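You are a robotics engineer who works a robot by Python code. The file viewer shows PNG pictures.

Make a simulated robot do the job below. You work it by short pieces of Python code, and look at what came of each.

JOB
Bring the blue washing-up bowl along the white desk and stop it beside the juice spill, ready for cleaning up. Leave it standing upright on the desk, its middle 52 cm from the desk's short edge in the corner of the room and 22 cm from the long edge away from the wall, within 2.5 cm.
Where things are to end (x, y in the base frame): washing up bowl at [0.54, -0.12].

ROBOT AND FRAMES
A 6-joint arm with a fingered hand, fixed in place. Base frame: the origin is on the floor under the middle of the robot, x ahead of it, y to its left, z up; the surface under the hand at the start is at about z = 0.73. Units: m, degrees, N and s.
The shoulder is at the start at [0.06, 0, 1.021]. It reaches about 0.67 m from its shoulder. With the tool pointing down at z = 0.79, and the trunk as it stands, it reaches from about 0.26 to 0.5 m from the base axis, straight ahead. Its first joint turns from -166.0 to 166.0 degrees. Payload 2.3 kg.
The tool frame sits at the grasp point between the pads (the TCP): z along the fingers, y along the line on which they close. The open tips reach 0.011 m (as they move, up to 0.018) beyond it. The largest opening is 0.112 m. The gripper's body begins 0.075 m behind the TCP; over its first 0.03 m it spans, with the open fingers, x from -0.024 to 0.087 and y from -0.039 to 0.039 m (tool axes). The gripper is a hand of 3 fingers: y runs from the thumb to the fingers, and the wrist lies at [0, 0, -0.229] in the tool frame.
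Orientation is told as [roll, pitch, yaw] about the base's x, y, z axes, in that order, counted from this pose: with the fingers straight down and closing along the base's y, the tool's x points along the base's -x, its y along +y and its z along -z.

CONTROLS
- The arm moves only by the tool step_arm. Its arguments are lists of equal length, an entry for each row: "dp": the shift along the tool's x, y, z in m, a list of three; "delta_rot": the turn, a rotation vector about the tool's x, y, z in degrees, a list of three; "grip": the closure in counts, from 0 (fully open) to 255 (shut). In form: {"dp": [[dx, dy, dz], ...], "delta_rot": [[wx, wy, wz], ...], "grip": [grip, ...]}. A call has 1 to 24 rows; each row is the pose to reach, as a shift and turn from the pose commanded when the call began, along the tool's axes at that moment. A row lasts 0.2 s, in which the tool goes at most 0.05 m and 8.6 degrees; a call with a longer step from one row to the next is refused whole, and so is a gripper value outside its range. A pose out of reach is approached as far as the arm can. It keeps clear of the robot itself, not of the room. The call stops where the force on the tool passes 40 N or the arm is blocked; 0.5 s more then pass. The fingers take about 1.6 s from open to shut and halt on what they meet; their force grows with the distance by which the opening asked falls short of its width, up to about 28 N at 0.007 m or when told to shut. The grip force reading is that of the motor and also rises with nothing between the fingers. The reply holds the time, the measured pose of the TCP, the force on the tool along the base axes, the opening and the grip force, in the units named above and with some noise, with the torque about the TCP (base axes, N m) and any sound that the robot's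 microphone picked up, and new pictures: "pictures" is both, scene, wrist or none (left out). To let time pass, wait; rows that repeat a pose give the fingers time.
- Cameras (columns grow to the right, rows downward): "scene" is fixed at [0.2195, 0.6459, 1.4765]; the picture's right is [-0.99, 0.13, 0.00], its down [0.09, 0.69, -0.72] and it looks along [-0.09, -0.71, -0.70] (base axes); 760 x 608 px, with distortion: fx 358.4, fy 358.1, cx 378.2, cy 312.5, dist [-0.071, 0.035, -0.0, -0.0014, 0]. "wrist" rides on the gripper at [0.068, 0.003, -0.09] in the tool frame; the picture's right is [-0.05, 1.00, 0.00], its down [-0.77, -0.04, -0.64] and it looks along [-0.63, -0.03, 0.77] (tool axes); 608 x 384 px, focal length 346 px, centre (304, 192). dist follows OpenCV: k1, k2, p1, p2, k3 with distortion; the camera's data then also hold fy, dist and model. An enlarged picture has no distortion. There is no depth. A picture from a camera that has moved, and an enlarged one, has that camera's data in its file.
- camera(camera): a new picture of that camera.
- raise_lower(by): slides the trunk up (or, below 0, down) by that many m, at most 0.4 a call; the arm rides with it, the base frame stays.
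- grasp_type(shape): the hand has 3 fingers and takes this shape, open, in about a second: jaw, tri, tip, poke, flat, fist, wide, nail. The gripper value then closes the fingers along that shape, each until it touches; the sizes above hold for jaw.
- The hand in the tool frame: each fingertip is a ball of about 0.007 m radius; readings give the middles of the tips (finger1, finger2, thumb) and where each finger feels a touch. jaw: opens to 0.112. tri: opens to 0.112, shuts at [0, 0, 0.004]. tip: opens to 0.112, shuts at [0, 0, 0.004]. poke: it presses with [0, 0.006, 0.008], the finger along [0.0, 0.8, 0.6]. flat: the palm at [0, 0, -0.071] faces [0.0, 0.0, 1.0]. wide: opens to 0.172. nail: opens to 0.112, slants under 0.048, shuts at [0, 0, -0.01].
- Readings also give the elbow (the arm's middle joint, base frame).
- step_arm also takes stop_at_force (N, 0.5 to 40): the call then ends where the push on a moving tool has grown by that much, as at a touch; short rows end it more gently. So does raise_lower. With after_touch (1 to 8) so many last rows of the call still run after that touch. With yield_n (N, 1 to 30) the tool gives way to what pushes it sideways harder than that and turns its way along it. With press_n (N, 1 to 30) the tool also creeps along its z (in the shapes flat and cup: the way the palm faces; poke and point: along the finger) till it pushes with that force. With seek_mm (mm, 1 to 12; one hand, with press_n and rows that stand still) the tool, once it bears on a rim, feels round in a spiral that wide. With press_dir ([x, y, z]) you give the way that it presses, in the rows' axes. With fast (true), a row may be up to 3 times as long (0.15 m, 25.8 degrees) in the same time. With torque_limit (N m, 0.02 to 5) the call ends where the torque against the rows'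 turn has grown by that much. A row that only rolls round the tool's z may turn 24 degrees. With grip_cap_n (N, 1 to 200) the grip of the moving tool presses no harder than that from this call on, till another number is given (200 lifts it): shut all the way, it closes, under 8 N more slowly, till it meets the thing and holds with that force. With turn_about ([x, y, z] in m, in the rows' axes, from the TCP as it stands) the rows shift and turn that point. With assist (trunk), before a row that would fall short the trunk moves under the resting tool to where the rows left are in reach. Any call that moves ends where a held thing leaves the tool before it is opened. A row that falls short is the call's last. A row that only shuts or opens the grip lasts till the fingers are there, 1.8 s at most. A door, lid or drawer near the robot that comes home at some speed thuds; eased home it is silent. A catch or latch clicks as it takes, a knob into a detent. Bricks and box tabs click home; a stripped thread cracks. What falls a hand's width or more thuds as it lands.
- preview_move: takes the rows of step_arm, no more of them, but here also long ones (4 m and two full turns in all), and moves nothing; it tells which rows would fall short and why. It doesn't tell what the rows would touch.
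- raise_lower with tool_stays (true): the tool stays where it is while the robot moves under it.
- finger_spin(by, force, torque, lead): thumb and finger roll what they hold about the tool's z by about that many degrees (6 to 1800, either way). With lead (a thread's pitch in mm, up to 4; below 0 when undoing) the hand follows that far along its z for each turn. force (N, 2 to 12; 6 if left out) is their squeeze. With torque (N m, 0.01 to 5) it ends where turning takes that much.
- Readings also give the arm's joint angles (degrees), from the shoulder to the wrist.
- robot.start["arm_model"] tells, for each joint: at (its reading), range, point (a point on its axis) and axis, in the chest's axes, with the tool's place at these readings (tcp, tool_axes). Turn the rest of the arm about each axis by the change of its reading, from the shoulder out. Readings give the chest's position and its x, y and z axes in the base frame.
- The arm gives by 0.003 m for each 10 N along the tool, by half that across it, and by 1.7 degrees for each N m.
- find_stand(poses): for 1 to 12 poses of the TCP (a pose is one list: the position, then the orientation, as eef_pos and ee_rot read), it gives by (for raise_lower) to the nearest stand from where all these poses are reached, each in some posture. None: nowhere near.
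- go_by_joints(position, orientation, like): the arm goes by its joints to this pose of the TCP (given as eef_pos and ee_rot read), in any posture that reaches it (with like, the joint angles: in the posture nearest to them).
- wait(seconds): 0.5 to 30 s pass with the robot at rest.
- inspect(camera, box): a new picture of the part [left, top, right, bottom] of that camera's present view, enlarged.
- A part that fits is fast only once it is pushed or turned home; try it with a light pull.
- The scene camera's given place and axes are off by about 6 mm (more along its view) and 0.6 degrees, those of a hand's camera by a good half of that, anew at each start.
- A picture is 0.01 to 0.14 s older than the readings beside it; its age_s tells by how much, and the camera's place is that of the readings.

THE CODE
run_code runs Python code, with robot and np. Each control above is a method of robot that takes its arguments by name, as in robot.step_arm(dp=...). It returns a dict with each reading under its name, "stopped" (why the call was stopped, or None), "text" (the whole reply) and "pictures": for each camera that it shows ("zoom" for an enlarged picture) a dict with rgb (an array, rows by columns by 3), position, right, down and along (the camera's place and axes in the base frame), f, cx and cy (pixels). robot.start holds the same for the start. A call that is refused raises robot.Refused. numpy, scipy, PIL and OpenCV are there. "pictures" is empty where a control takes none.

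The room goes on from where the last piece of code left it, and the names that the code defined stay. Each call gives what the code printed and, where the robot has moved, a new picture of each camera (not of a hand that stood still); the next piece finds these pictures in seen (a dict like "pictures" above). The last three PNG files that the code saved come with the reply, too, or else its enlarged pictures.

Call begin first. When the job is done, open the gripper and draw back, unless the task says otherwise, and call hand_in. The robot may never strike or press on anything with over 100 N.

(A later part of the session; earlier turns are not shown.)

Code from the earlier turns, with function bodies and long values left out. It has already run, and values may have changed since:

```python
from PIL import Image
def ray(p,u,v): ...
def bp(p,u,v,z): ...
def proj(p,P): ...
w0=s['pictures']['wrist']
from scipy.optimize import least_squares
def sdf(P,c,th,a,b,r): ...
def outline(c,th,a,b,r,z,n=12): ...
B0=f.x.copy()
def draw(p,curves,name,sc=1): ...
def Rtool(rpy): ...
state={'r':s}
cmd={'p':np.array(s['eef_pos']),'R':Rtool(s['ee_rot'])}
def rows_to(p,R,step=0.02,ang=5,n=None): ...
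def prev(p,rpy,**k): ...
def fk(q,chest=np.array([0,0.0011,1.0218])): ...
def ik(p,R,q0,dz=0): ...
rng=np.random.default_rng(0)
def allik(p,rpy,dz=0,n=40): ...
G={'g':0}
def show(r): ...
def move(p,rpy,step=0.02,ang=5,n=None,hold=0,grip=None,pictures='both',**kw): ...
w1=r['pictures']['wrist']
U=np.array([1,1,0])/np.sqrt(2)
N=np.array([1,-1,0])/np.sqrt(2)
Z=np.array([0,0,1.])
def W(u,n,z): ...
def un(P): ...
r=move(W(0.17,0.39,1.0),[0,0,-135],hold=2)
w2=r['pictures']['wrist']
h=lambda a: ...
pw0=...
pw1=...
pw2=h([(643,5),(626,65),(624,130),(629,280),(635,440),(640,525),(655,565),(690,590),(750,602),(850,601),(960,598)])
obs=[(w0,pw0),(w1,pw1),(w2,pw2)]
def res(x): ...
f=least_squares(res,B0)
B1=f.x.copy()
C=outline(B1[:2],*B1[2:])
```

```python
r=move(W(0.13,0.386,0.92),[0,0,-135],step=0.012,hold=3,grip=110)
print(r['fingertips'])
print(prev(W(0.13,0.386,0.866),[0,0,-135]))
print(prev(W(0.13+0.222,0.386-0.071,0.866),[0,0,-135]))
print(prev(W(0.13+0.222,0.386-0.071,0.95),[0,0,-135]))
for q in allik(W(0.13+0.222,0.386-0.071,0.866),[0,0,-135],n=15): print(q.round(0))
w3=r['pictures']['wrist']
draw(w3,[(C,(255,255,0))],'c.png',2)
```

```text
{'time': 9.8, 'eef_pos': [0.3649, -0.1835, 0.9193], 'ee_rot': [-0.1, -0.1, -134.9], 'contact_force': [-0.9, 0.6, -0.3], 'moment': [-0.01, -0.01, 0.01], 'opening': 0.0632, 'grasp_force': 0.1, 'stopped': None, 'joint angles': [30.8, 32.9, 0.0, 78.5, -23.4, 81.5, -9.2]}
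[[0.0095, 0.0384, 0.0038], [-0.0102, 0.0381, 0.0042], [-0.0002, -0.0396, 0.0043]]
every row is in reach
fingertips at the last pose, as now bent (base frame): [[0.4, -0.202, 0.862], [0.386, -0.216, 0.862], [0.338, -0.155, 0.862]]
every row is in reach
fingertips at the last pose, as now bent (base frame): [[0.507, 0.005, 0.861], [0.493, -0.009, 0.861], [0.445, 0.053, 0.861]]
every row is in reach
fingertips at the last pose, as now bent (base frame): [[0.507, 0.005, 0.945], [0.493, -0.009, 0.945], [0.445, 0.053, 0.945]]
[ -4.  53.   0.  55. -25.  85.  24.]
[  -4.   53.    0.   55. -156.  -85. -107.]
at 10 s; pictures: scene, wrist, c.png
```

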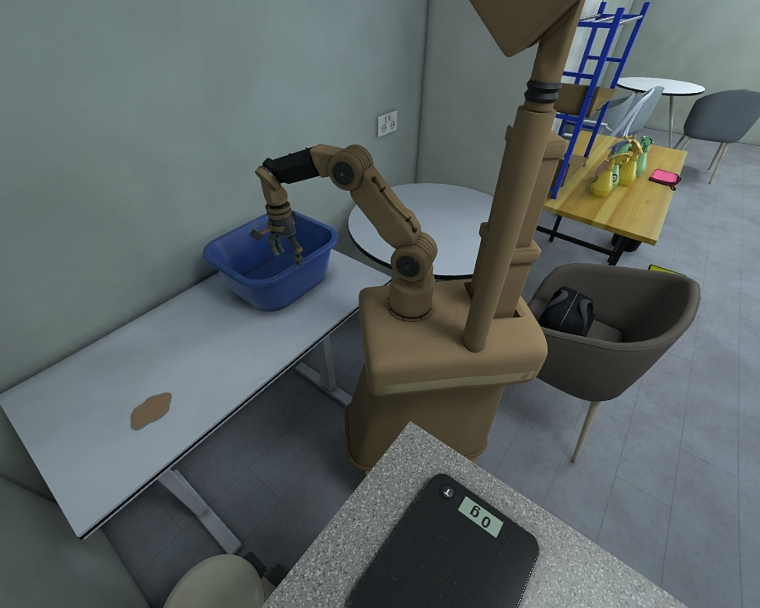

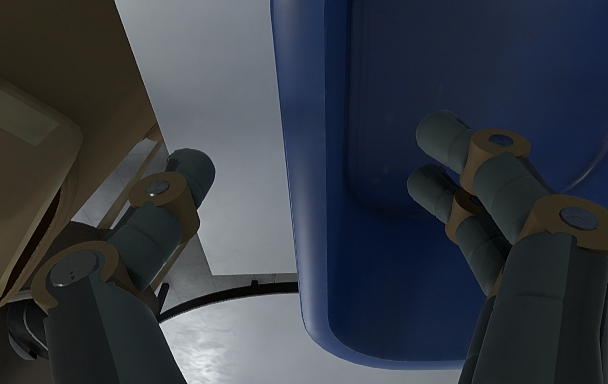

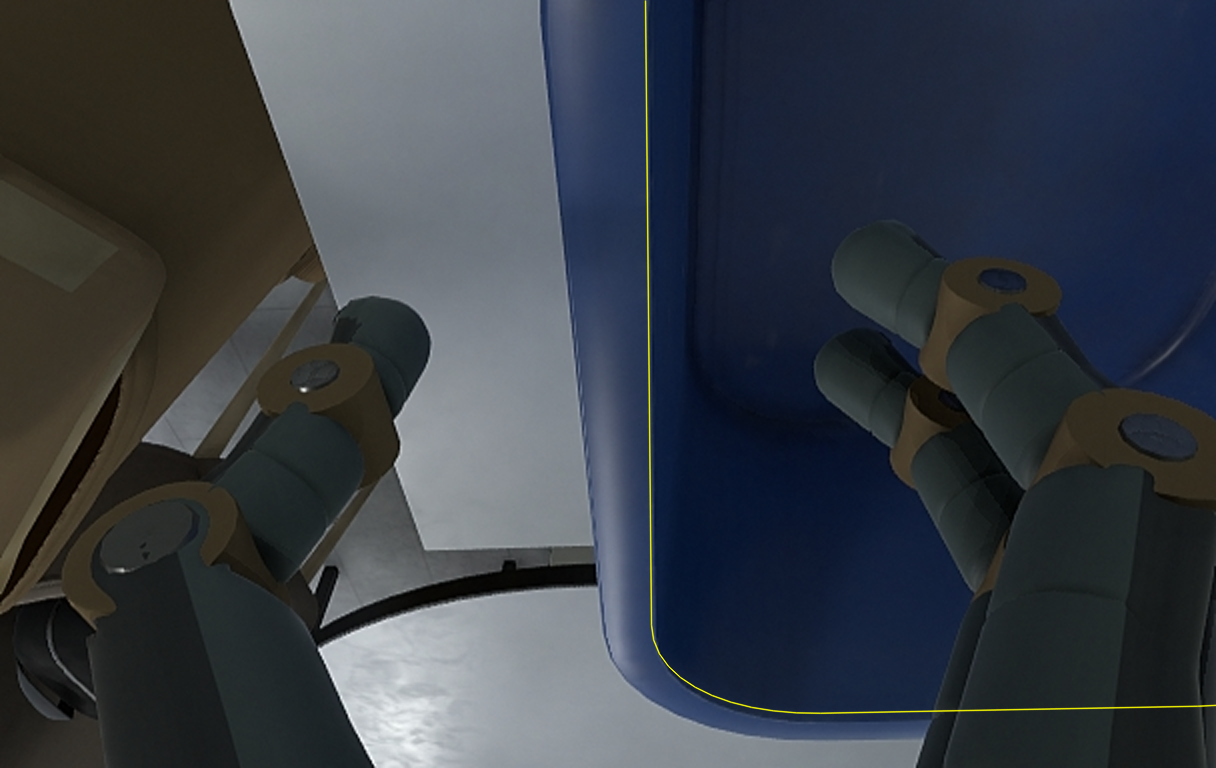

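```python
r=move(W(0.13,0.386,0.870),[0,0,-135],step=0.006,hold=2,stop_at_force=4)
w4=r['pictures']['wrist']
draw(w4,[(C,(255,255,0))],'c.png',2)
z=robot.inspect(camera='scene',box=[230,200,340,300])
Image.fromarray(z['pictures']['zoom']['rgb']).save('z.png')
```

```text
{'time': 12.3, 'eef_pos': [0.3666, -0.1815, 0.8706], 'ee_rot': [-0.1, -0.1, -134.9], 'contact_force': [0.3, 0.1, -0.4], 'moment': [-0.03, -0.02, 0.01], 'opening': 0.0632, 'grasp_force': 0.1, 'stopped': None, 'joint angles': [30.6, 37.1, 0.0, 84.7, -18.9, 68.4, -4.4]}
at 12 s; pictures: scene, wrist, c.png, z.png
```

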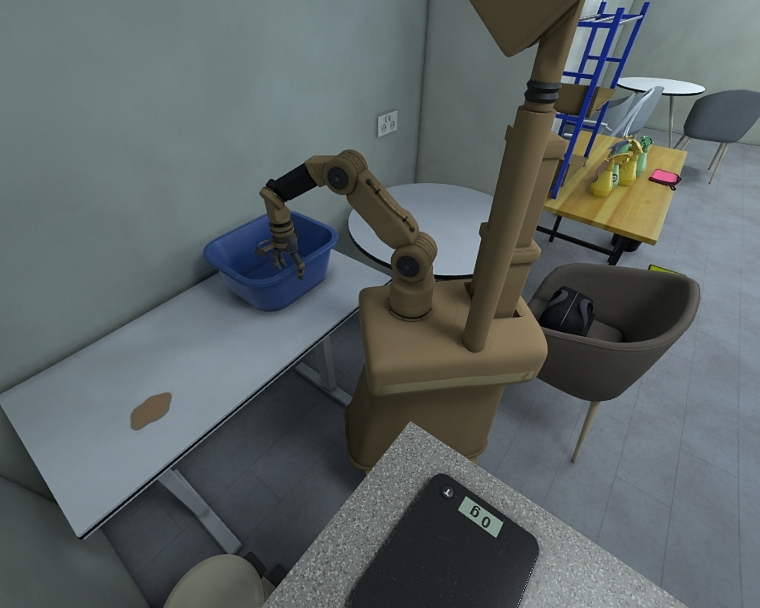

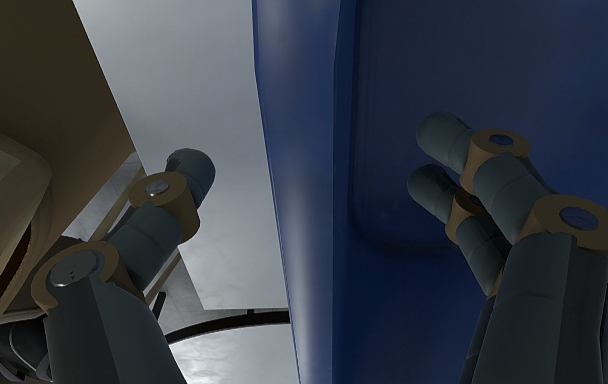

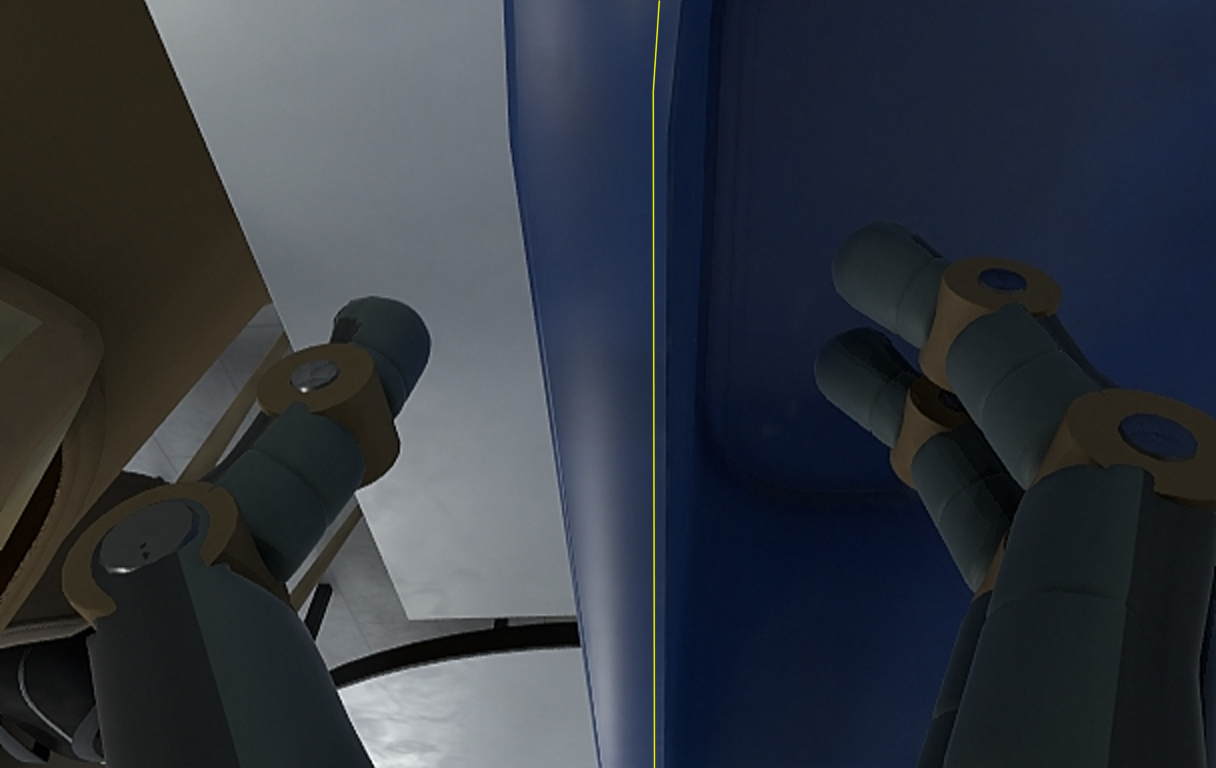

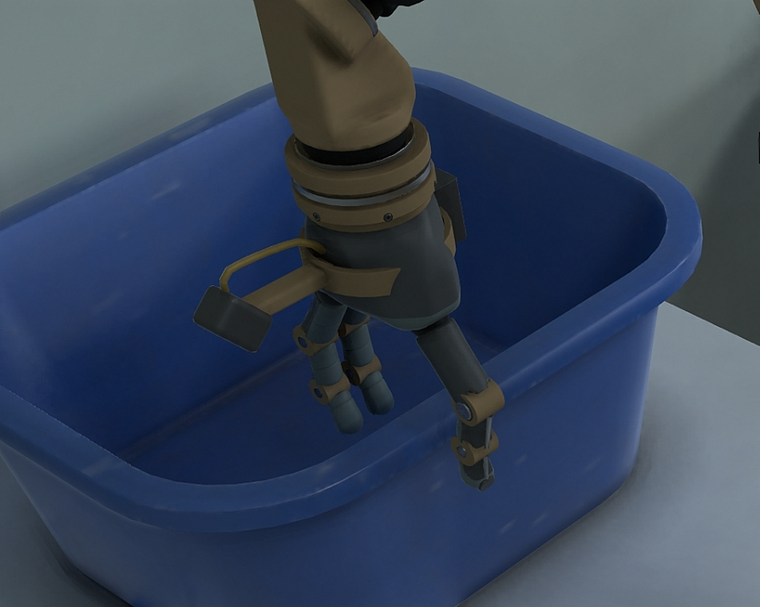

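```python
def tri(o):
    A=np.zeros((3,3));b=np.zeros(3)
    for p,q in o:
        d=ray(p,*q);d/=np.linalg.norm(d);M=np.eye(3)-np.outer(d,d);A+=M;b+=M@p['position']
    return np.linalg.solve(A,b)
P=tri([(w2,h((626,65))),(w4,h((668,128)))]);print(un(P),P[2])
P=tri([(w2,h((563,100))),(w4,h((510,145)))]);print(un(P),P[2])
P=tri([(w2,h((452,497))),(w3,h((425,549))),(w4,h((408,619)))]);print('desk corner',un(P),P[2])
r=move(W(0.13,0.387,0.872),[0,0,-135],n=1,hold=1)
G['g']=255
r=robot.step_arm(dp=[[0,0,0]]*6,delta_rot=[[0,0,0]]*6,grip=[160,180,200,220,255,255],grip_cap_n=12,pictures='both')
print(r['text'])
z=robot.inspect(camera='scene',box=[200,195,345,311])
Image.fromarray(z['pictures']['zoom']['rgb']).save('z.png')
```

```text
[0.2031 0.3934] 0.9647808906967428
[0.1842 0.3826] 0.9166898496516481
desk corner [-0.1619  0.2553] 0.7348662759020859
{'time': 13.0, 'eef_pos': [0.3678, -0.182, 0.8719], 'ee_rot': [-0.1, -0.2, -134.9], 'contact_force': [-0.1, -0.5, 0.4], 'moment': [-0.01, -0.03, 0.02], 'opening': 0.0632, 'grasp_force': 0.1, 'stopped': None, 'joint angles': [30.7, 37.3, 0.0, 83.9, -19.2, 69.3, -4.8]}
time: 15.7
eef_pos: [0.3679, -0.1816, 0.872]
ee_rot: [-0.1, -0.1, -134.9]
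contact_force: [-0.5, 0.8, -0.7]
mean force: [-0.28, 0.39, 0.1]
moment: [-0.02, -0.03, 0.02]
opening: 0.0199
grasp_force: 11.8
shape: jaw
fingertips: [[0.0098, 0.016, 0.0047], [-0.01, 0.0144, 0.0037], [-0.0001, -0.0156, 0.0035]]
touch: [[0.0099, 0.0105, 0.0033], [-0.0102, 0.0107, 0.0041], [0.0004, -0.0103, 0.0029]]
joint angles: [30.7, 37.2, 0.0, 84.0, -19.1, 69.1, -4.7]
elbow: [0.2, -0.0821, 1.1853]
joints allow a turn about the tool's z of: [170.0, -160.0]
trunk travel left (down, up): [-0.376, 0.214]
chest position: [-0.0002, 0.0017, 1.0199]
chest axes: [[1.0, 0.0, 0.0004], [0.0, 1.0, -0.0008], [-0.0004, 0.0008, 1.0]]
at 16 s; pictures: scene, wrist, z.png
```

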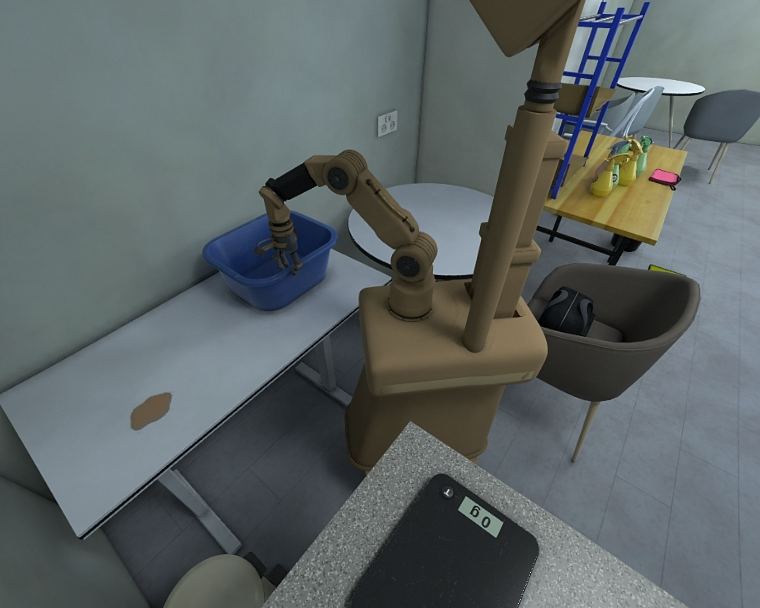

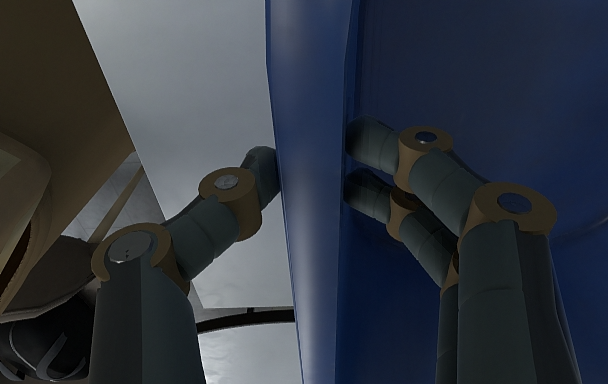

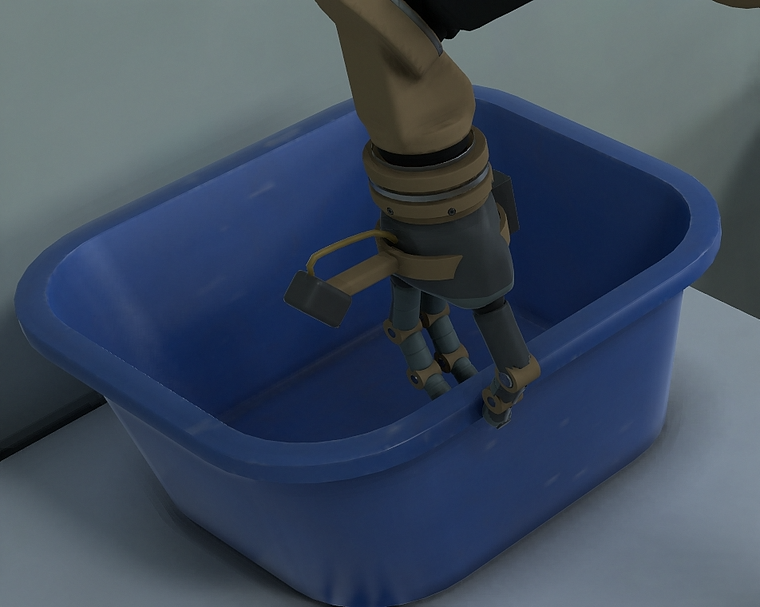

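```python
r=robot.step_arm(dp=[[0,0,0]]*3,delta_rot=[[0,0,0]]*3,grip=[255]*3,grip_cap_n=22,pictures='none')
print(r['text'])
g0=np.array([0.13,0.387]);D=un([0.54,-0.12])-un(B1[:2]);print(D)
t=0.03/np.linalg.norm(D)
r=move(W(*(g0+t*D),0.872),[0,0,-135],step=0.004,hold=2,stop_at_force=12)
print(r['text'])
z=robot.inspect(camera='scene',box=[190,195,345,319])
Image.fromarray(z['pictures']['zoom']['rgb']).save('z.png')
```

```text
time: 16.4
eef_pos: [0.3678, -0.1816, 0.8719]
ee_rot: [0.0, -0.1, -134.9]
contact_force: [-0.8, 1.3, 0.5]
mean force: [-0.67, 1.57, -0.01]
moment: [-0.03, -0.04, -0.01]
opening: 0.0197
grasp_force: 22.1
shape: jaw
fingertips: [[0.009, 0.0147, 0.003], [-0.0101, 0.0152, 0.0028], [-0.0001, -0.0141, 0.0022]]
touch: [[0.0101, 0.0112, 0.0035], [-0.0094, 0.0112, 0.004], [-0.0004, -0.0105, 0.0018]]
joint angles: [30.7, 37.2, 0.0, 84.1, -19.1, 69.1, -4.7]
elbow: [0.2, -0.0821, 1.1853]
joints allow a turn about the tool's z of: [170.0, -160.0]
trunk travel left (down, up): [-0.376, 0.214]
chest position: [-0.0003, 0.0018, 1.0199]
chest axes: [[1.0, 0.0, 0.0005], [0.0, 1.0, -0.0008], [-0.0005, 0.0008, 1.0]]
[ 0.2213 -0.0714]
{'time': 18.6, 'eef_pos': [0.3789, -0.1571, 0.8723], 'ee_rot': [0.0, -0.1, -135.2], 'contact_force': [-0.9, -1.3, 2.4], 'moment': [-0.04, -0.05, -0.11], 'opening': 0.0199, 'grasp_force': 21.9, 'stopped': None, 'joint angles': [26.0, 37.1, 0.0, 84.4, -19.1, 68.8, 0.3]}
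time: 18.6
eef_pos: [0.3789, -0.1571, 0.8723]
ee_rot: [0.0, -0.1, -135.2]
contact_force: [-0.9, -1.3, 2.4]
mean force: [-1.1, -1.74, 2.22]
moment: [-0.04, -0.05, -0.11]
opening: 0.0199
grasp_force: 21.9
shape: jaw
fingertips: [[0.0104, 0.0161, 0.0029], [-0.0101, 0.0152, 0.0028], [-0.0001, -0.0141, 0.0022]]
touch: [[0.0104, 0.0124, 0.0043], [-0.0094, 0.0108, 0.0032], [0.0001, -0.0092, 0.0025]]
joint angles: [26.0, 37.1, 0.0, 84.4, -19.1, 68.8, 0.3]
elbow: [0.2054, -0.0716, 1.1855]
joints allow a turn about the tool's z of: [170.0, -170.0]
trunk travel left (down, up): [-0.376, 0.214]
chest position: [-0.0006, 0.0013, 1.0199]
chest axes: [[1.0, 0.0, 0.0008], [0.0, 1.0, -0.0004], [-0.0008, 0.0004, 1.0]]
at 19 s; pictures: scene, wrist, z.png
```

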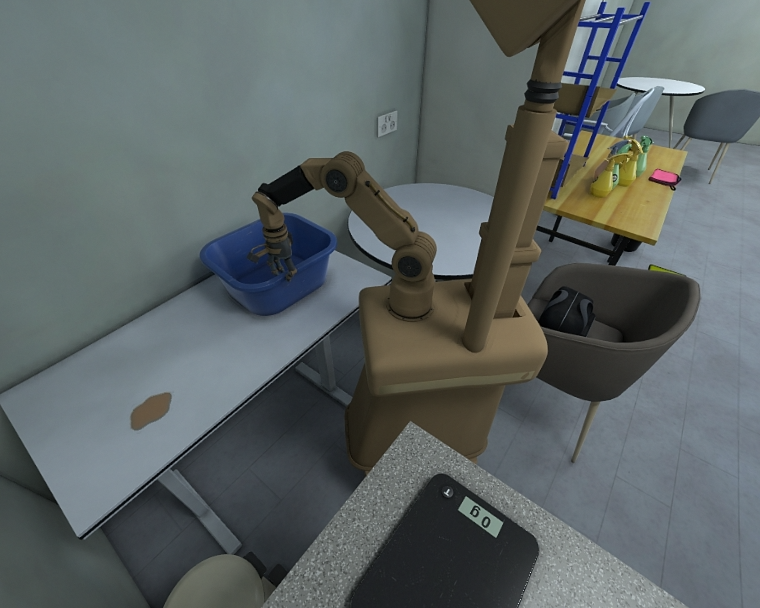

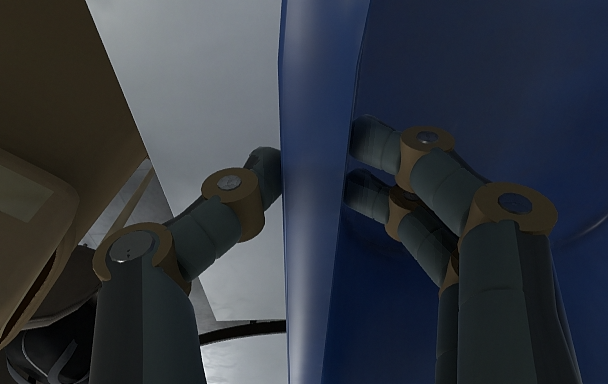

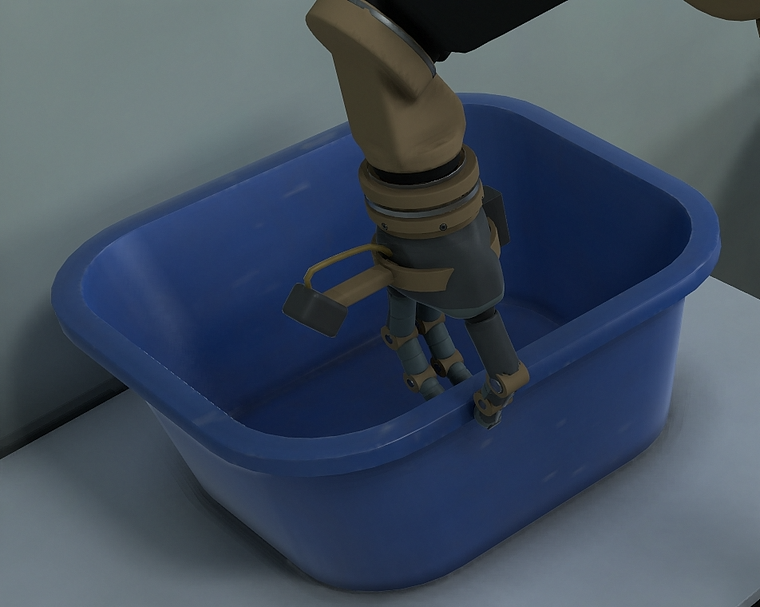

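```python
def blue(p):
    a=p['rgb'].astype(float)
    return (a[...,2]>1.45*a[...,0]+3)&(a[...,2]>1.25*a[...,1])
def rimline(p,z=0.868,rows=list(range(80,135,5))+list(range(250,380,6))):
    a=p['rgb'].astype(float);pts=[]
    m=blue(p)
    for v in rows:
        uu=np.where(m[v,200:])[0]
        if len(uu): pts.append(un(bp(p,200+uu[0]-0.5,v,z)))
    pts=np.array(pts);k=np.polyfit(pts[:,0],pts[:,1],1)
    e=pts[:,1]-np.polyval(k,pts[:,0]);ok=np.abs(e)<2*e.std()+1e-4
    k=np.polyfit(pts[ok,0],pts[ok,1],1)
    return 45-np.degrees(np.arctan(k[0])),k,e.std()
print('before',rimline(w4));print('now',rimline(r['pictures']['wrist']))
r=robot.step_arm(dp=[[0,0,0]]*2,delta_rot=[[0,0,0]]*2,grip=[255]*2,grip_cap_n=28,pictures='none')
t=0.06/np.linalg.norm(D)
r=move(W(*(g0+t*D),0.873),[0,0,-135],step=0.004,hold=2,stop_at_force=12)
print(r['text']);print('now',rimline(r['pictures']['wrist']))
```

```text
before (np.float64(46.14121645819786), array([-0.0199,  0.3784]), np.float64(0.004186414719462809))
now (np.float64(43.6043530048203), array([0.0244, 0.3691]), np.float64(0.015449648881213274))
{'time': 21.3, 'eef_pos': [0.3951, -0.1295, 0.8715], 'ee_rot': [0.0, -0.2, -135.2], 'contact_force': [-0.3, -1.1, 0.0], 'moment': [-0.07, -0.06, -0.18], 'opening': 0.0193, 'grasp_force': 27.9, 'stopped': None, 'joint angles': [21.1, 37.5, 0.0, 83.5, -19.2, 69.4, 5.1]}
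time: 21.3
eef_pos: [0.3951, -0.1295, 0.8715]
ee_rot: [0.0, -0.2, -135.2]
contact_force: [-0.3, -1.1, 0.0]
mean force: [-0.39, -1.37, 0.16]
moment: [-0.07, -0.06, -0.18]
opening: 0.0193
grasp_force: 27.9
shape: jaw
fingertips: [[0.01, 0.0165, 0.0047], [-0.0105, 0.0141, 0.0036], [-0.0001, -0.0141, 0.0022]]
touch: [[0.0102, 0.0121, 0.0041], [-0.0095, 0.0104, 0.005], [0.0, -0.011, 0.0025]]
joint angles: [21.1, 37.5, 0.0, 83.5, -19.2, 69.4, 5.1]
elbow: [0.2106, -0.06, 1.1868]
joints allow a turn about the tool's z of: [160.0, -170.0]
trunk travel left (down, up): [-0.376, 0.214]
chest position: [-0.0001, 0.0014, 1.0199]
chest axes: [[1.0, 0.0, 0.0003], [0.0, 1.0, -0.0005], [-0.0003, 0.0005, 1.0]]
now (np.float64(41.535733110773336), array([0.0605, 0.3527]), np.float64(0.01512076943404364))
at 21 s; pictures: scene, wrist
```

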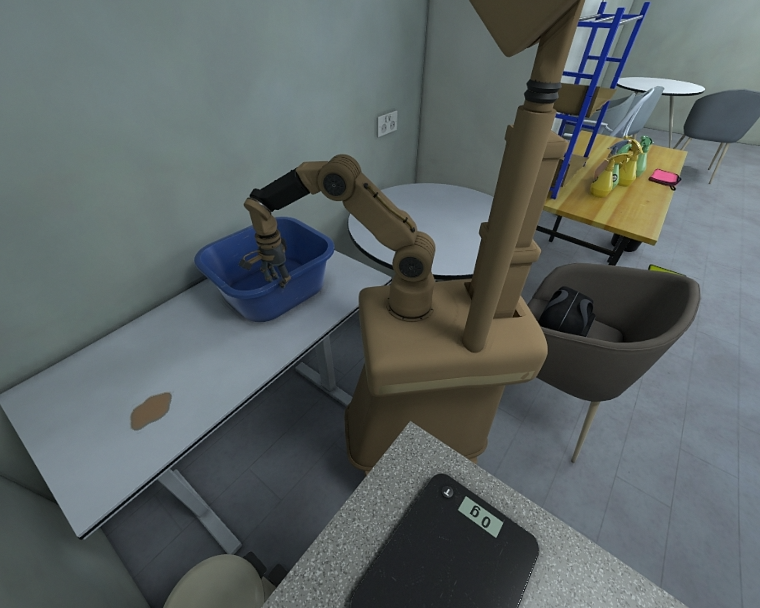

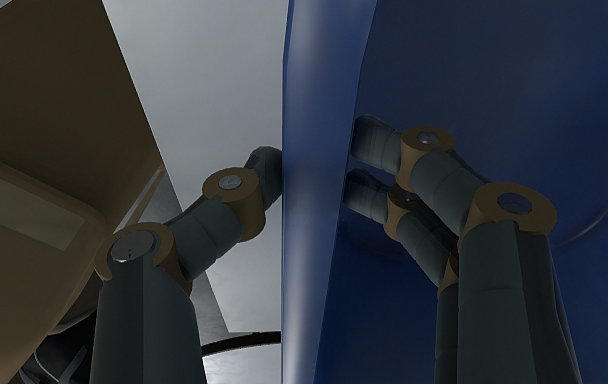

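```python
from scipy.ndimage import gaussian_filter
def rimline(p,z=0.868,rows=list(range(85,140,4))+list(range(225,380,5))):
    a=gaussian_filter(p['rgb'].astype(float),(1,0.7,0));pts=[]
    s_=(a[...,2]-a[...,0])/(a[...,2]+a[...,0]+10)
    for v in rows:
        uu=np.where(s_[v,245:340]>0.16)[0]
        if len(uu): pts.append(un(bp(p,245+uu[0]-0.5,v,z)))
    pts=np.array(pts);best=None
    for i in range(300):
        j=rng.choice(len(pts),2,replace=False)
        if abs(pts[j[0],0]-pts[j[1],0])<0.02: continue
        k=np.polyfit(pts[j,0],pts[j,1],1);ok=np.abs(pts[:,1]-np.polyval(k,pts[:,0]))<0.0006
        if best is None or ok.sum()>best.sum(): best=ok
    k=np.polyfit(pts[best,0],pts[best,1],1)
    return round(45-np.degrees(np.arctan(k[0])),2),k,int(best.sum()),len(pts)
print('before',rimline(w4));print('now',rimline(r['pictures']['wrist']))
t=0.11/np.linalg.norm(D)
r=move(W(*(g0+t*D),0.873),[0,0,-135],step=0.004,hold=2,stop_at_force=12)
print(r['fingertips'],r['touch'],r['mean force']);print('now',rimline(r['pictures']['wrist']))
```

```text
before (np.float64(45.57), array([-0.01 ,  0.377]), 36, 45)
now (np.float64(39.79), array([0.0911, 0.3464]), 33, 45)
{'time': 24.5, 'eef_pos': [0.4171, -0.0864, 0.8722], 'ee_rot': [0.0, -0.2, -135.2], 'contact_force': [-0.1, -1.4, -1.0], 'moment': [-0.03, -0.07, -0.21], 'opening': 0.019, 'grasp_force': 28.0, 'stopped': None, 'joint angles': [13.6, 39.5, 0.0, 79.9, -19.9, 71.5, 12.0]}
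[[0.01, 0.0165, 0.0047], [-0.0105, 0.0141, 0.0036], [-0.0001, -0.0141, 0.0022]] [[0.0104, 0.0119, 0.0044], [-0.009, 0.0104, 0.0044], [-0.0011, -0.0108, 0.0022]] [-0.79, -1.44, -0.13]
now (np.float64(38.33), array([0.117 , 0.3204]), 39, 45)
at 25 s; pictures: scene, wrist
```

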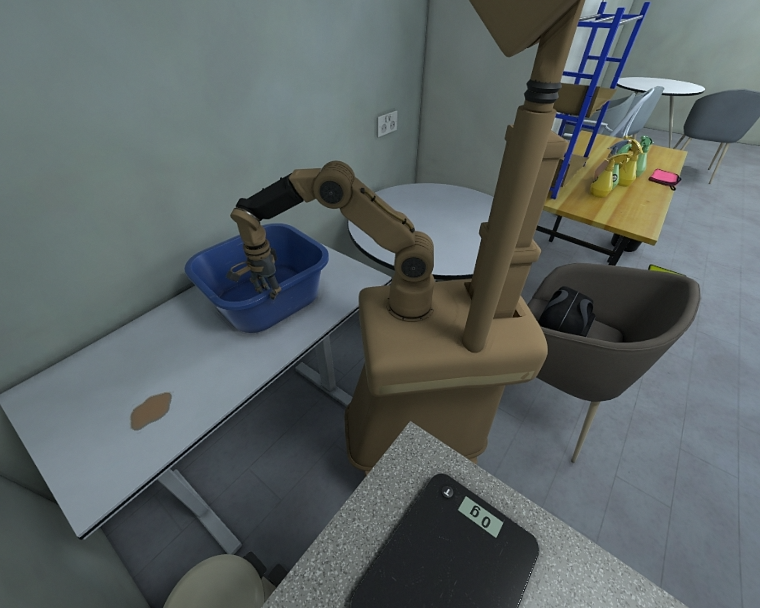

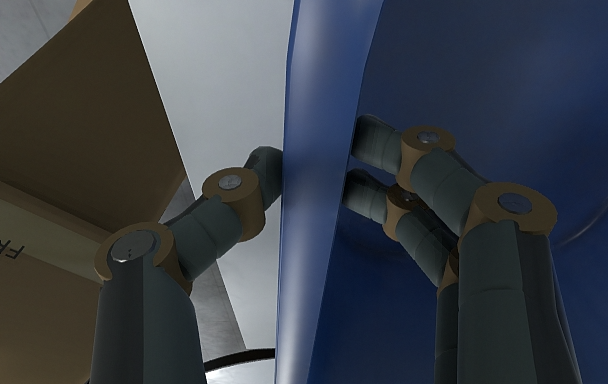

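```python
t=0.175/np.linalg.norm(D)
r=move(W(*(g0+t*D),0.873),[0,0,-130],step=0.004,hold=2,stop_at_force=12)
print(r['fingertips'],r['touch'],r['mean force']);print('now',rimline(r['pictures']['wrist']))
z=robot.inspect(camera='scene',box=[110,200,385,420])
Image.fromarray(z['pictures']['zoom']['rgb']).save('z.png')
```

```text
{'time': 28.5, 'eef_pos': [0.4455, -0.0274, 0.8725], 'ee_rot': [0.0, -0.2, -130.4], 'contact_force': [-0.6, -0.8, -0.1], 'moment': [-0.04, -0.06, -0.24], 'opening': 0.0188, 'grasp_force': 28.0, 'stopped': None, 'joint angles': [4.0, 45.2, 0.0, 69.0, -22.2, 78.0, 14.6]}
[[0.01, 0.0165, 0.0047], [-0.0094, 0.014, 0.0029], [-0.0001, -0.0141, 0.0022]] [[0.01, 0.0127, 0.0042], [-0.0092, 0.01, 0.0036], [-0.0011, -0.0097, 0.002]] [-0.47, -1.11, 0.04]
now (np.float64(40.5), array([0.0787, 0.3037]), 41, 45)
at 29 s; pictures: scene, wrist, z.png
```

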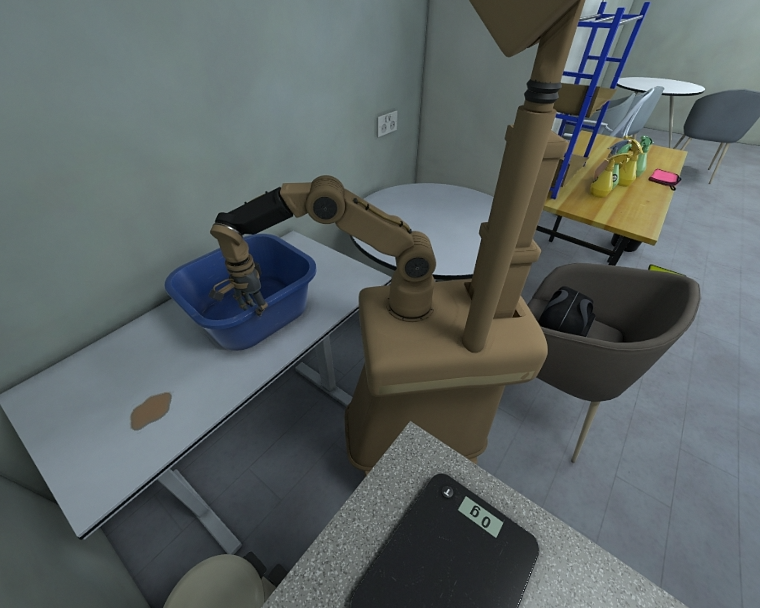

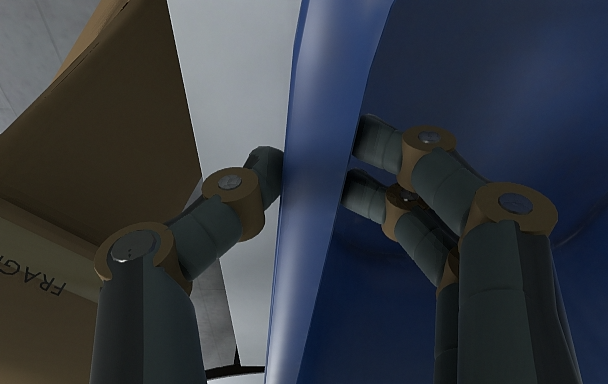

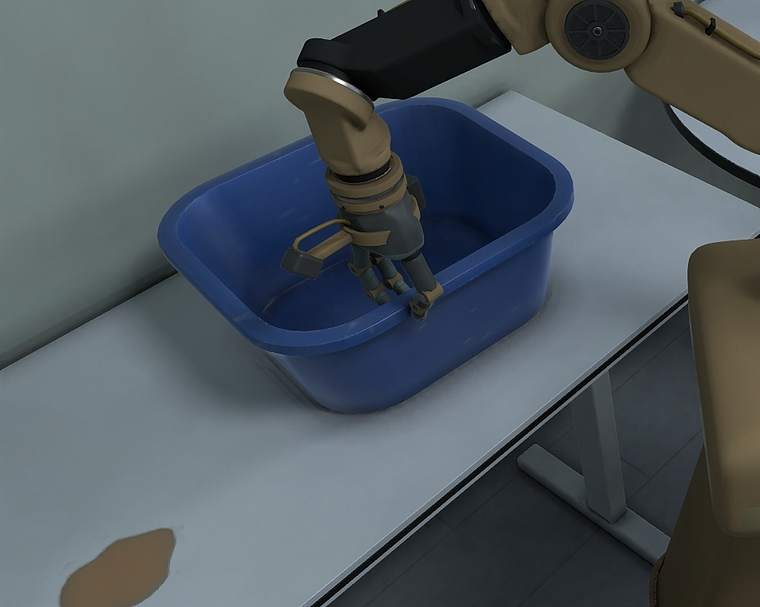

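```python
T=un([0.54,-0.12])
def centre(r):
    a=np.radians(rimline(r['pictures']['wrist'])[0]-0.57)
    e=np.array([np.cos(a),np.sin(a)]);n_=np.array([np.sin(a),-np.cos(a)])
    return np.array(r['eef_pos'][:2])-0.0555*e+0.1536*n_,np.degrees(a)
print(centre(r))
r=move(W(0.345,0.316,0.873),[0,0,-124],step=0.003,hold=2,stop_at_force=12)
print(r['fingertips'],r['touch'],r['mean force']);c,a=centre(r);print(c,a,un(c)-T)
z=robot.inspect(camera='scene',box=[110,200,385,420])
Image.fromarray(z['pictures']['zoom']['rgb']).save('z.png')
```

```text
(array([ 0.5015, -0.1808]), np.float64(39.93000000000001))
{'time': 32.7, 'eef_pos': [0.4701, 0.019, 0.8726], 'ee_rot': [0.3, -0.2, -124.4], 'contact_force': [0.6, -2.1, 3.1], 'moment': [-0.03, -0.06, -0.3], 'opening': 0.0189, 'grasp_force': 27.8, 'stopped': None, 'joint angles': [-2.7, 52.0, 0.0, 56.0, -25.0, 85.4, 12.3]}
[[0.0099, 0.0168, 0.005], [-0.0094, 0.014, 0.0029], [-0.0003, -0.0135, 0.003]] [[0.0097, 0.0128, 0.0039], [-0.0087, 0.01, 0.0036], [-0.0008, -0.0103, 0.003]] [-0.65, -2.17, 3.04]
[ 0.5364 -0.1302] 43.83 [-0.0098  0.0047]
at 33 s; pictures: scene, wrist, z.png
```

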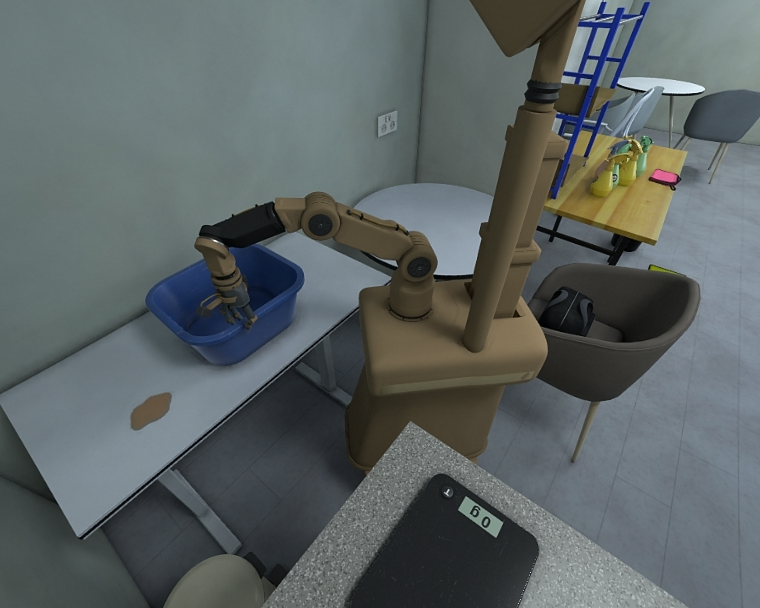

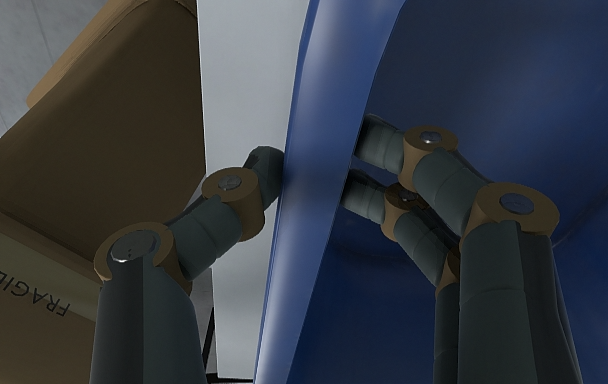

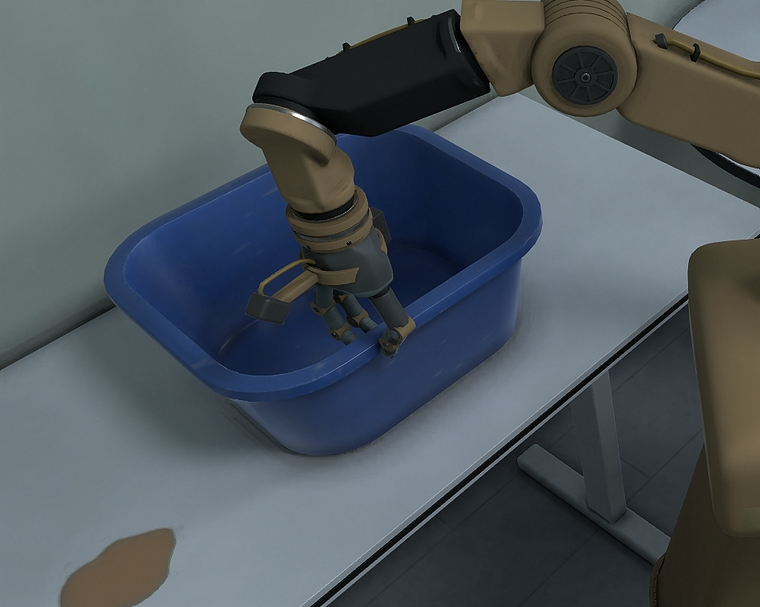

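```python
r=move(W(0.358,0.3115,0.8735),[0,0,-123.5],step=0.002,hold=2,stop_at_force=12)
c,a=centre(r);print(c,a,un(c)-T, r['mean force'])
# ease the grip, then open
r=robot.step_arm(dp=[[0,0,0]]*3,delta_rot=[[0,0,0]]*3,grip=[255]*3,grip_cap_n=8,pictures='none');show(r)
r=robot.step_arm(dp=[[0,0,0]]*7,delta_rot=[[0,0,0]]*7,grip=[205,195,180,160,135,110,110],pictures='both');G['g']=110
print(r['text'])
```

```text
{'time': 34.7, 'eef_pos': [0.4747, 0.0306, 0.8731], 'ee_rot': [0.3, -0.1, -124.4], 'contact_force': [-1.3, -1.8, 3.0], 'moment': [-0.07, -0.09, -0.24], 'opening': 0.0188, 'grasp_force': 27.8, 'stopped': None, 'joint angles': [-4.3, 54.9, 0.0, 50.3, -26.4, 89.0, 12.5]}
[ 0.5428 -0.1179] 44.5 [0.0035 0.0004] [-1.45, -1.85, 2.32]
{'time': 35.8, 'eef_pos': [0.4746, 0.0308, 0.8733], 'ee_rot': [0.2, -0.3, -124.1], 'contact_force': [-0.4, -1.2, 2.8], 'moment': [-0.06, -0.02, -0.14], 'opening': 0.0187, 'grasp_force': 8.9, 'stopped': None, 'joint angles': [-4.3, 54.9, 0.0, 50.2, -26.4, 89.2, 12.2]}
time: 39.1
eef_pos: [0.4759, 0.0331, 0.8729]
ee_rot: [0.1, -0.1, -123.5]
contact_force: [-0.9, -0.2, 0.0]
mean force: [-0.16, -0.33, 0.62]
moment: [0.02, 0.03, 0.0]
opening: 0.062
grasp_force: 0.0
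shape: jaw
fingertips: [[0.0102, 0.0388, 0.0042], [-0.0099, 0.0394, 0.0059], [-0.0004, -0.0392, 0.0031]]
joint angles: [-4.4, 54.9, 0.0, 50.4, -26.4, 88.9, 11.9]
elbow: [0.2633, 0.0157, 1.1277]
joints allow a turn about the tool's z of: [160.0, -180.0]
trunk travel left (down, up): [-0.376, 0.214]
chest position: [-0.0001, 0.0022, 1.0209]
chest axes: [[1.0, 0.0, 0.0], [0.0, 1.0, -0.0012], [0.0, 0.0012, 1.0]]
at 39 s; pictures: scene, wrist
```

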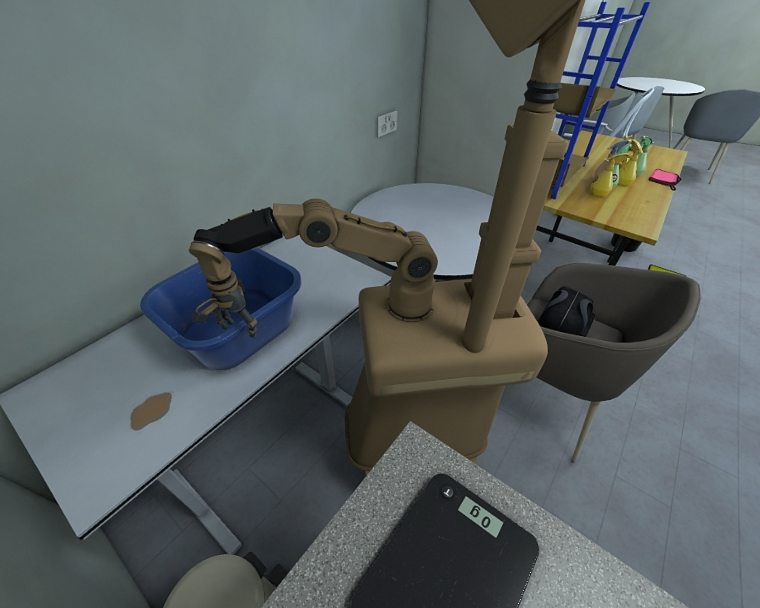

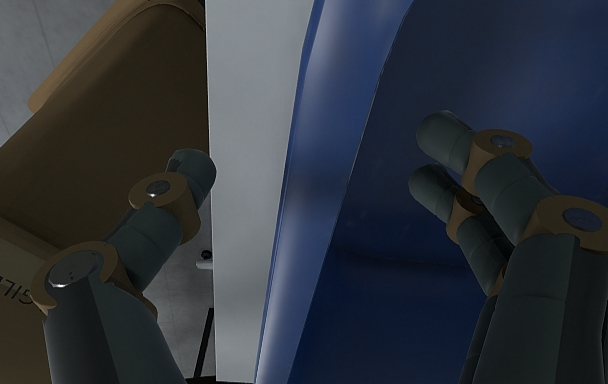

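```python
print(prev(W(0.335,0.312,0.94),[0,0,-124]))
r=move(W(0.335,0.312,0.94),[0,0,-124],step=0.008,hold=1,pictures='none')
print(prev(W(0.28,0.27,1.04),[0,0,-45]))
r=move(W(0.30,0.29,1.0),[0,0,-124],step=0.015,pictures='none')
r=move(W(0.28,0.26,1.07),[0,0,-45],step=0.015,hold=3,grip=0)
w5=r['pictures']['wrist']
Ct=outline(np.array([0.54,-0.12]),np.radians(45),*B1[3:])
draw(w5,[(Ct,(255,255,0))],'c.png',2)
```

```text
every row is in reach
fingertips at the last pose, as now bent (base frame): [[0.496, 0.002, 0.935], [0.485, -0.015, 0.934], [0.426, 0.037, 0.936]]
{'time': 41.9, 'eef_pos': [0.4583, 0.0157, 0.9393], 'ee_rot': [0.1, 0.2, -123.9], 'contact_force': [-0.1, -0.1, 0.1], 'moment': [0.01, 0.03, -0.01], 'opening': 0.0622, 'grasp_force': 0.0, 'stopped': None, 'joint angles': [-2.0, 45.6, 0.0, 50.2, -31.1, 101.2, 4.6]}
every row is in reach
fingertips at the last pose, as now bent (base frame): [[0.41, 0.04, 1.035], [0.425, 0.026, 1.034], [0.363, -0.022, 1.037]]
{'time': 43.3, 'eef_pos': [0.4182, 0.0057, 1.0006], 'ee_rot': [0.0, 0.2, -123.9], 'contact_force': [0.5, -0.6, -0.1], 'moment': [0.04, 0.02, 0.01], 'opening': 0.0622, 'grasp_force': 0.1, 'stopped': None, 'joint angles': [-0.7, 32.2, 0.0, 57.5, -35.2, 109.9, -0.9]}
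{'time': 47.2, 'eef_pos': [0.3839, 0.0142, 1.0687], 'ee_rot': [-0.1, -0.2, -45.2], 'contact_force': [1.1, -0.3, 0.6], 'moment': [0.0, 0.03, -0.01], 'opening': 0.1116, 'grasp_force': 0.1, 'stopped': None, 'joint angles': [-2.4, 26.3, 0.0, 48.4, -49.4, 133.3, -91.6]}
at 47 s; pictures: scene, wrist, c.png
```

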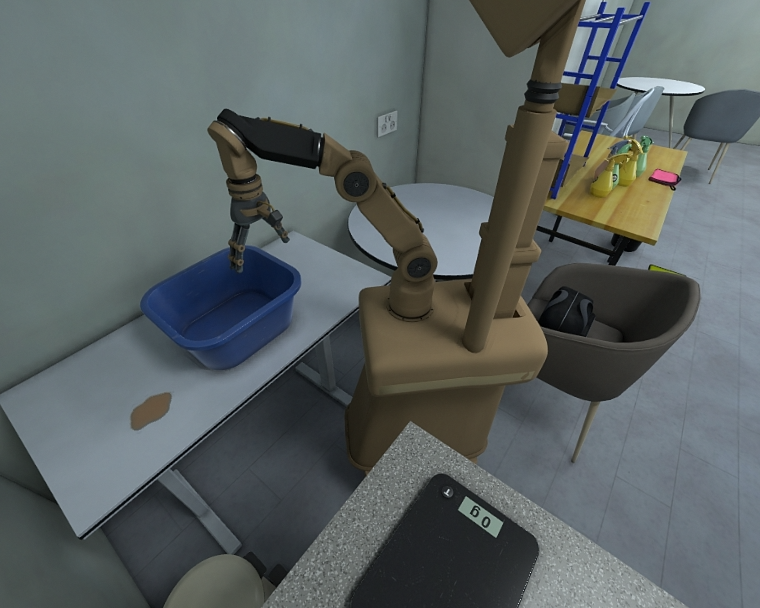

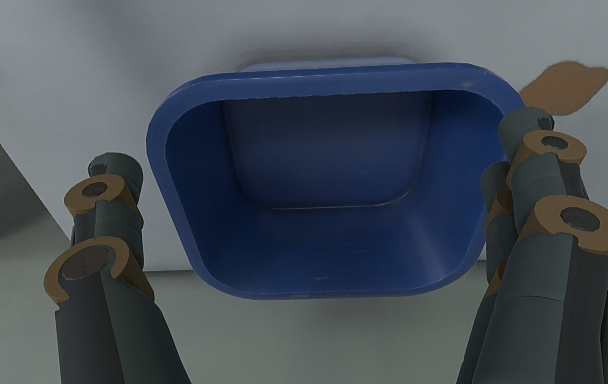

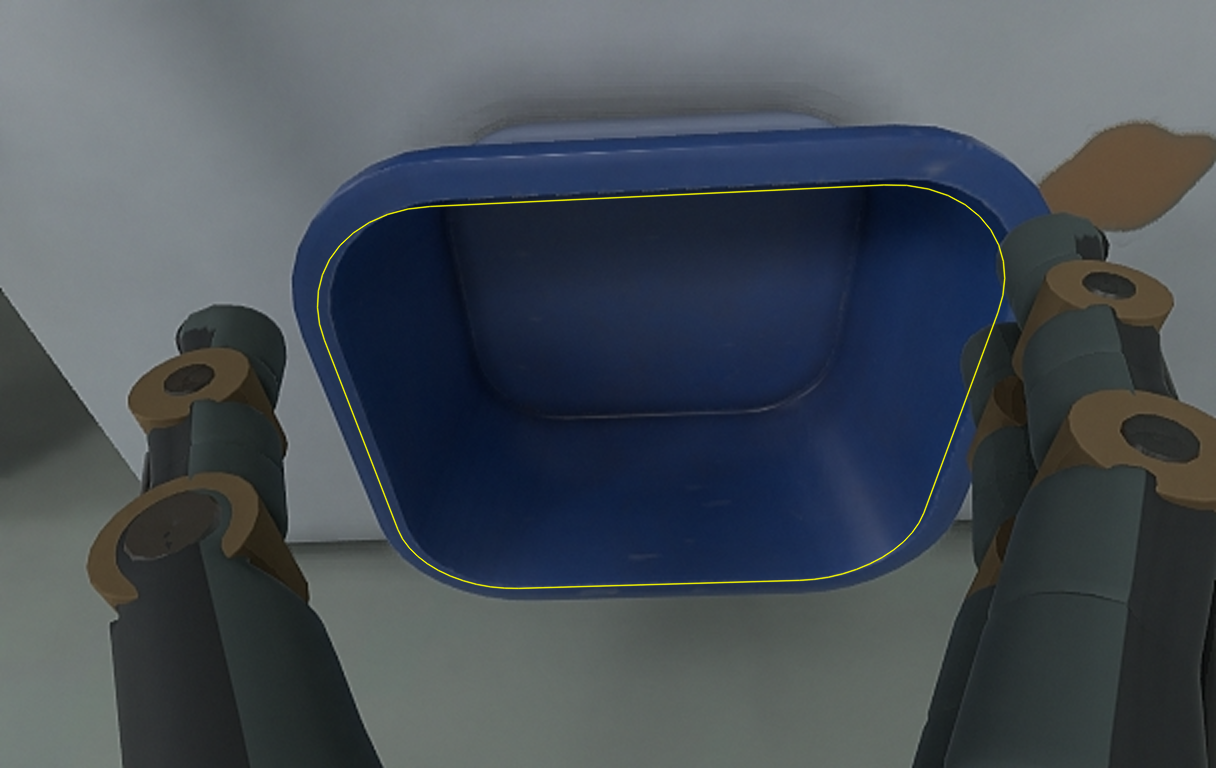

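```python
print(prev([0.24,-0.12,1.06],[0,0,-15]))
r=move([0.24,-0.12,1.06],[0,0,-15],step=0.015,hold=3)
w6=r['pictures']['wrist']
z3=robot.inspect(camera='scene',box=[110,200,385,420])['pictures']['zoom']
Image.fromarray(z3['rgb']).save('z.png')
draw(w6,[(Ct,(255,255,0))],'c.png',2)
```

```text
every row is in reach
fingertips at the last pose, as now bent (base frame): [[0.248, -0.058, 1.056], [0.267, -0.063, 1.055], [0.225, -0.182, 1.057]]
{'time': 51.4, 'eef_pos': [0.2418, -0.1201, 1.06], 'ee_rot': [0.0, 0.1, -15.2], 'contact_force': [0.2, 0.2, 0.7], 'moment': [0.0, -0.02, 0.03], 'opening': 0.1116, 'grasp_force': 0.1, 'stopped': None, 'joint angles': [33.6, -5.0, 0.0, 93.4, -36.6, 112.2, -145.1]}
at 51 s; pictures: scene, wrist, z.png, c.png
```

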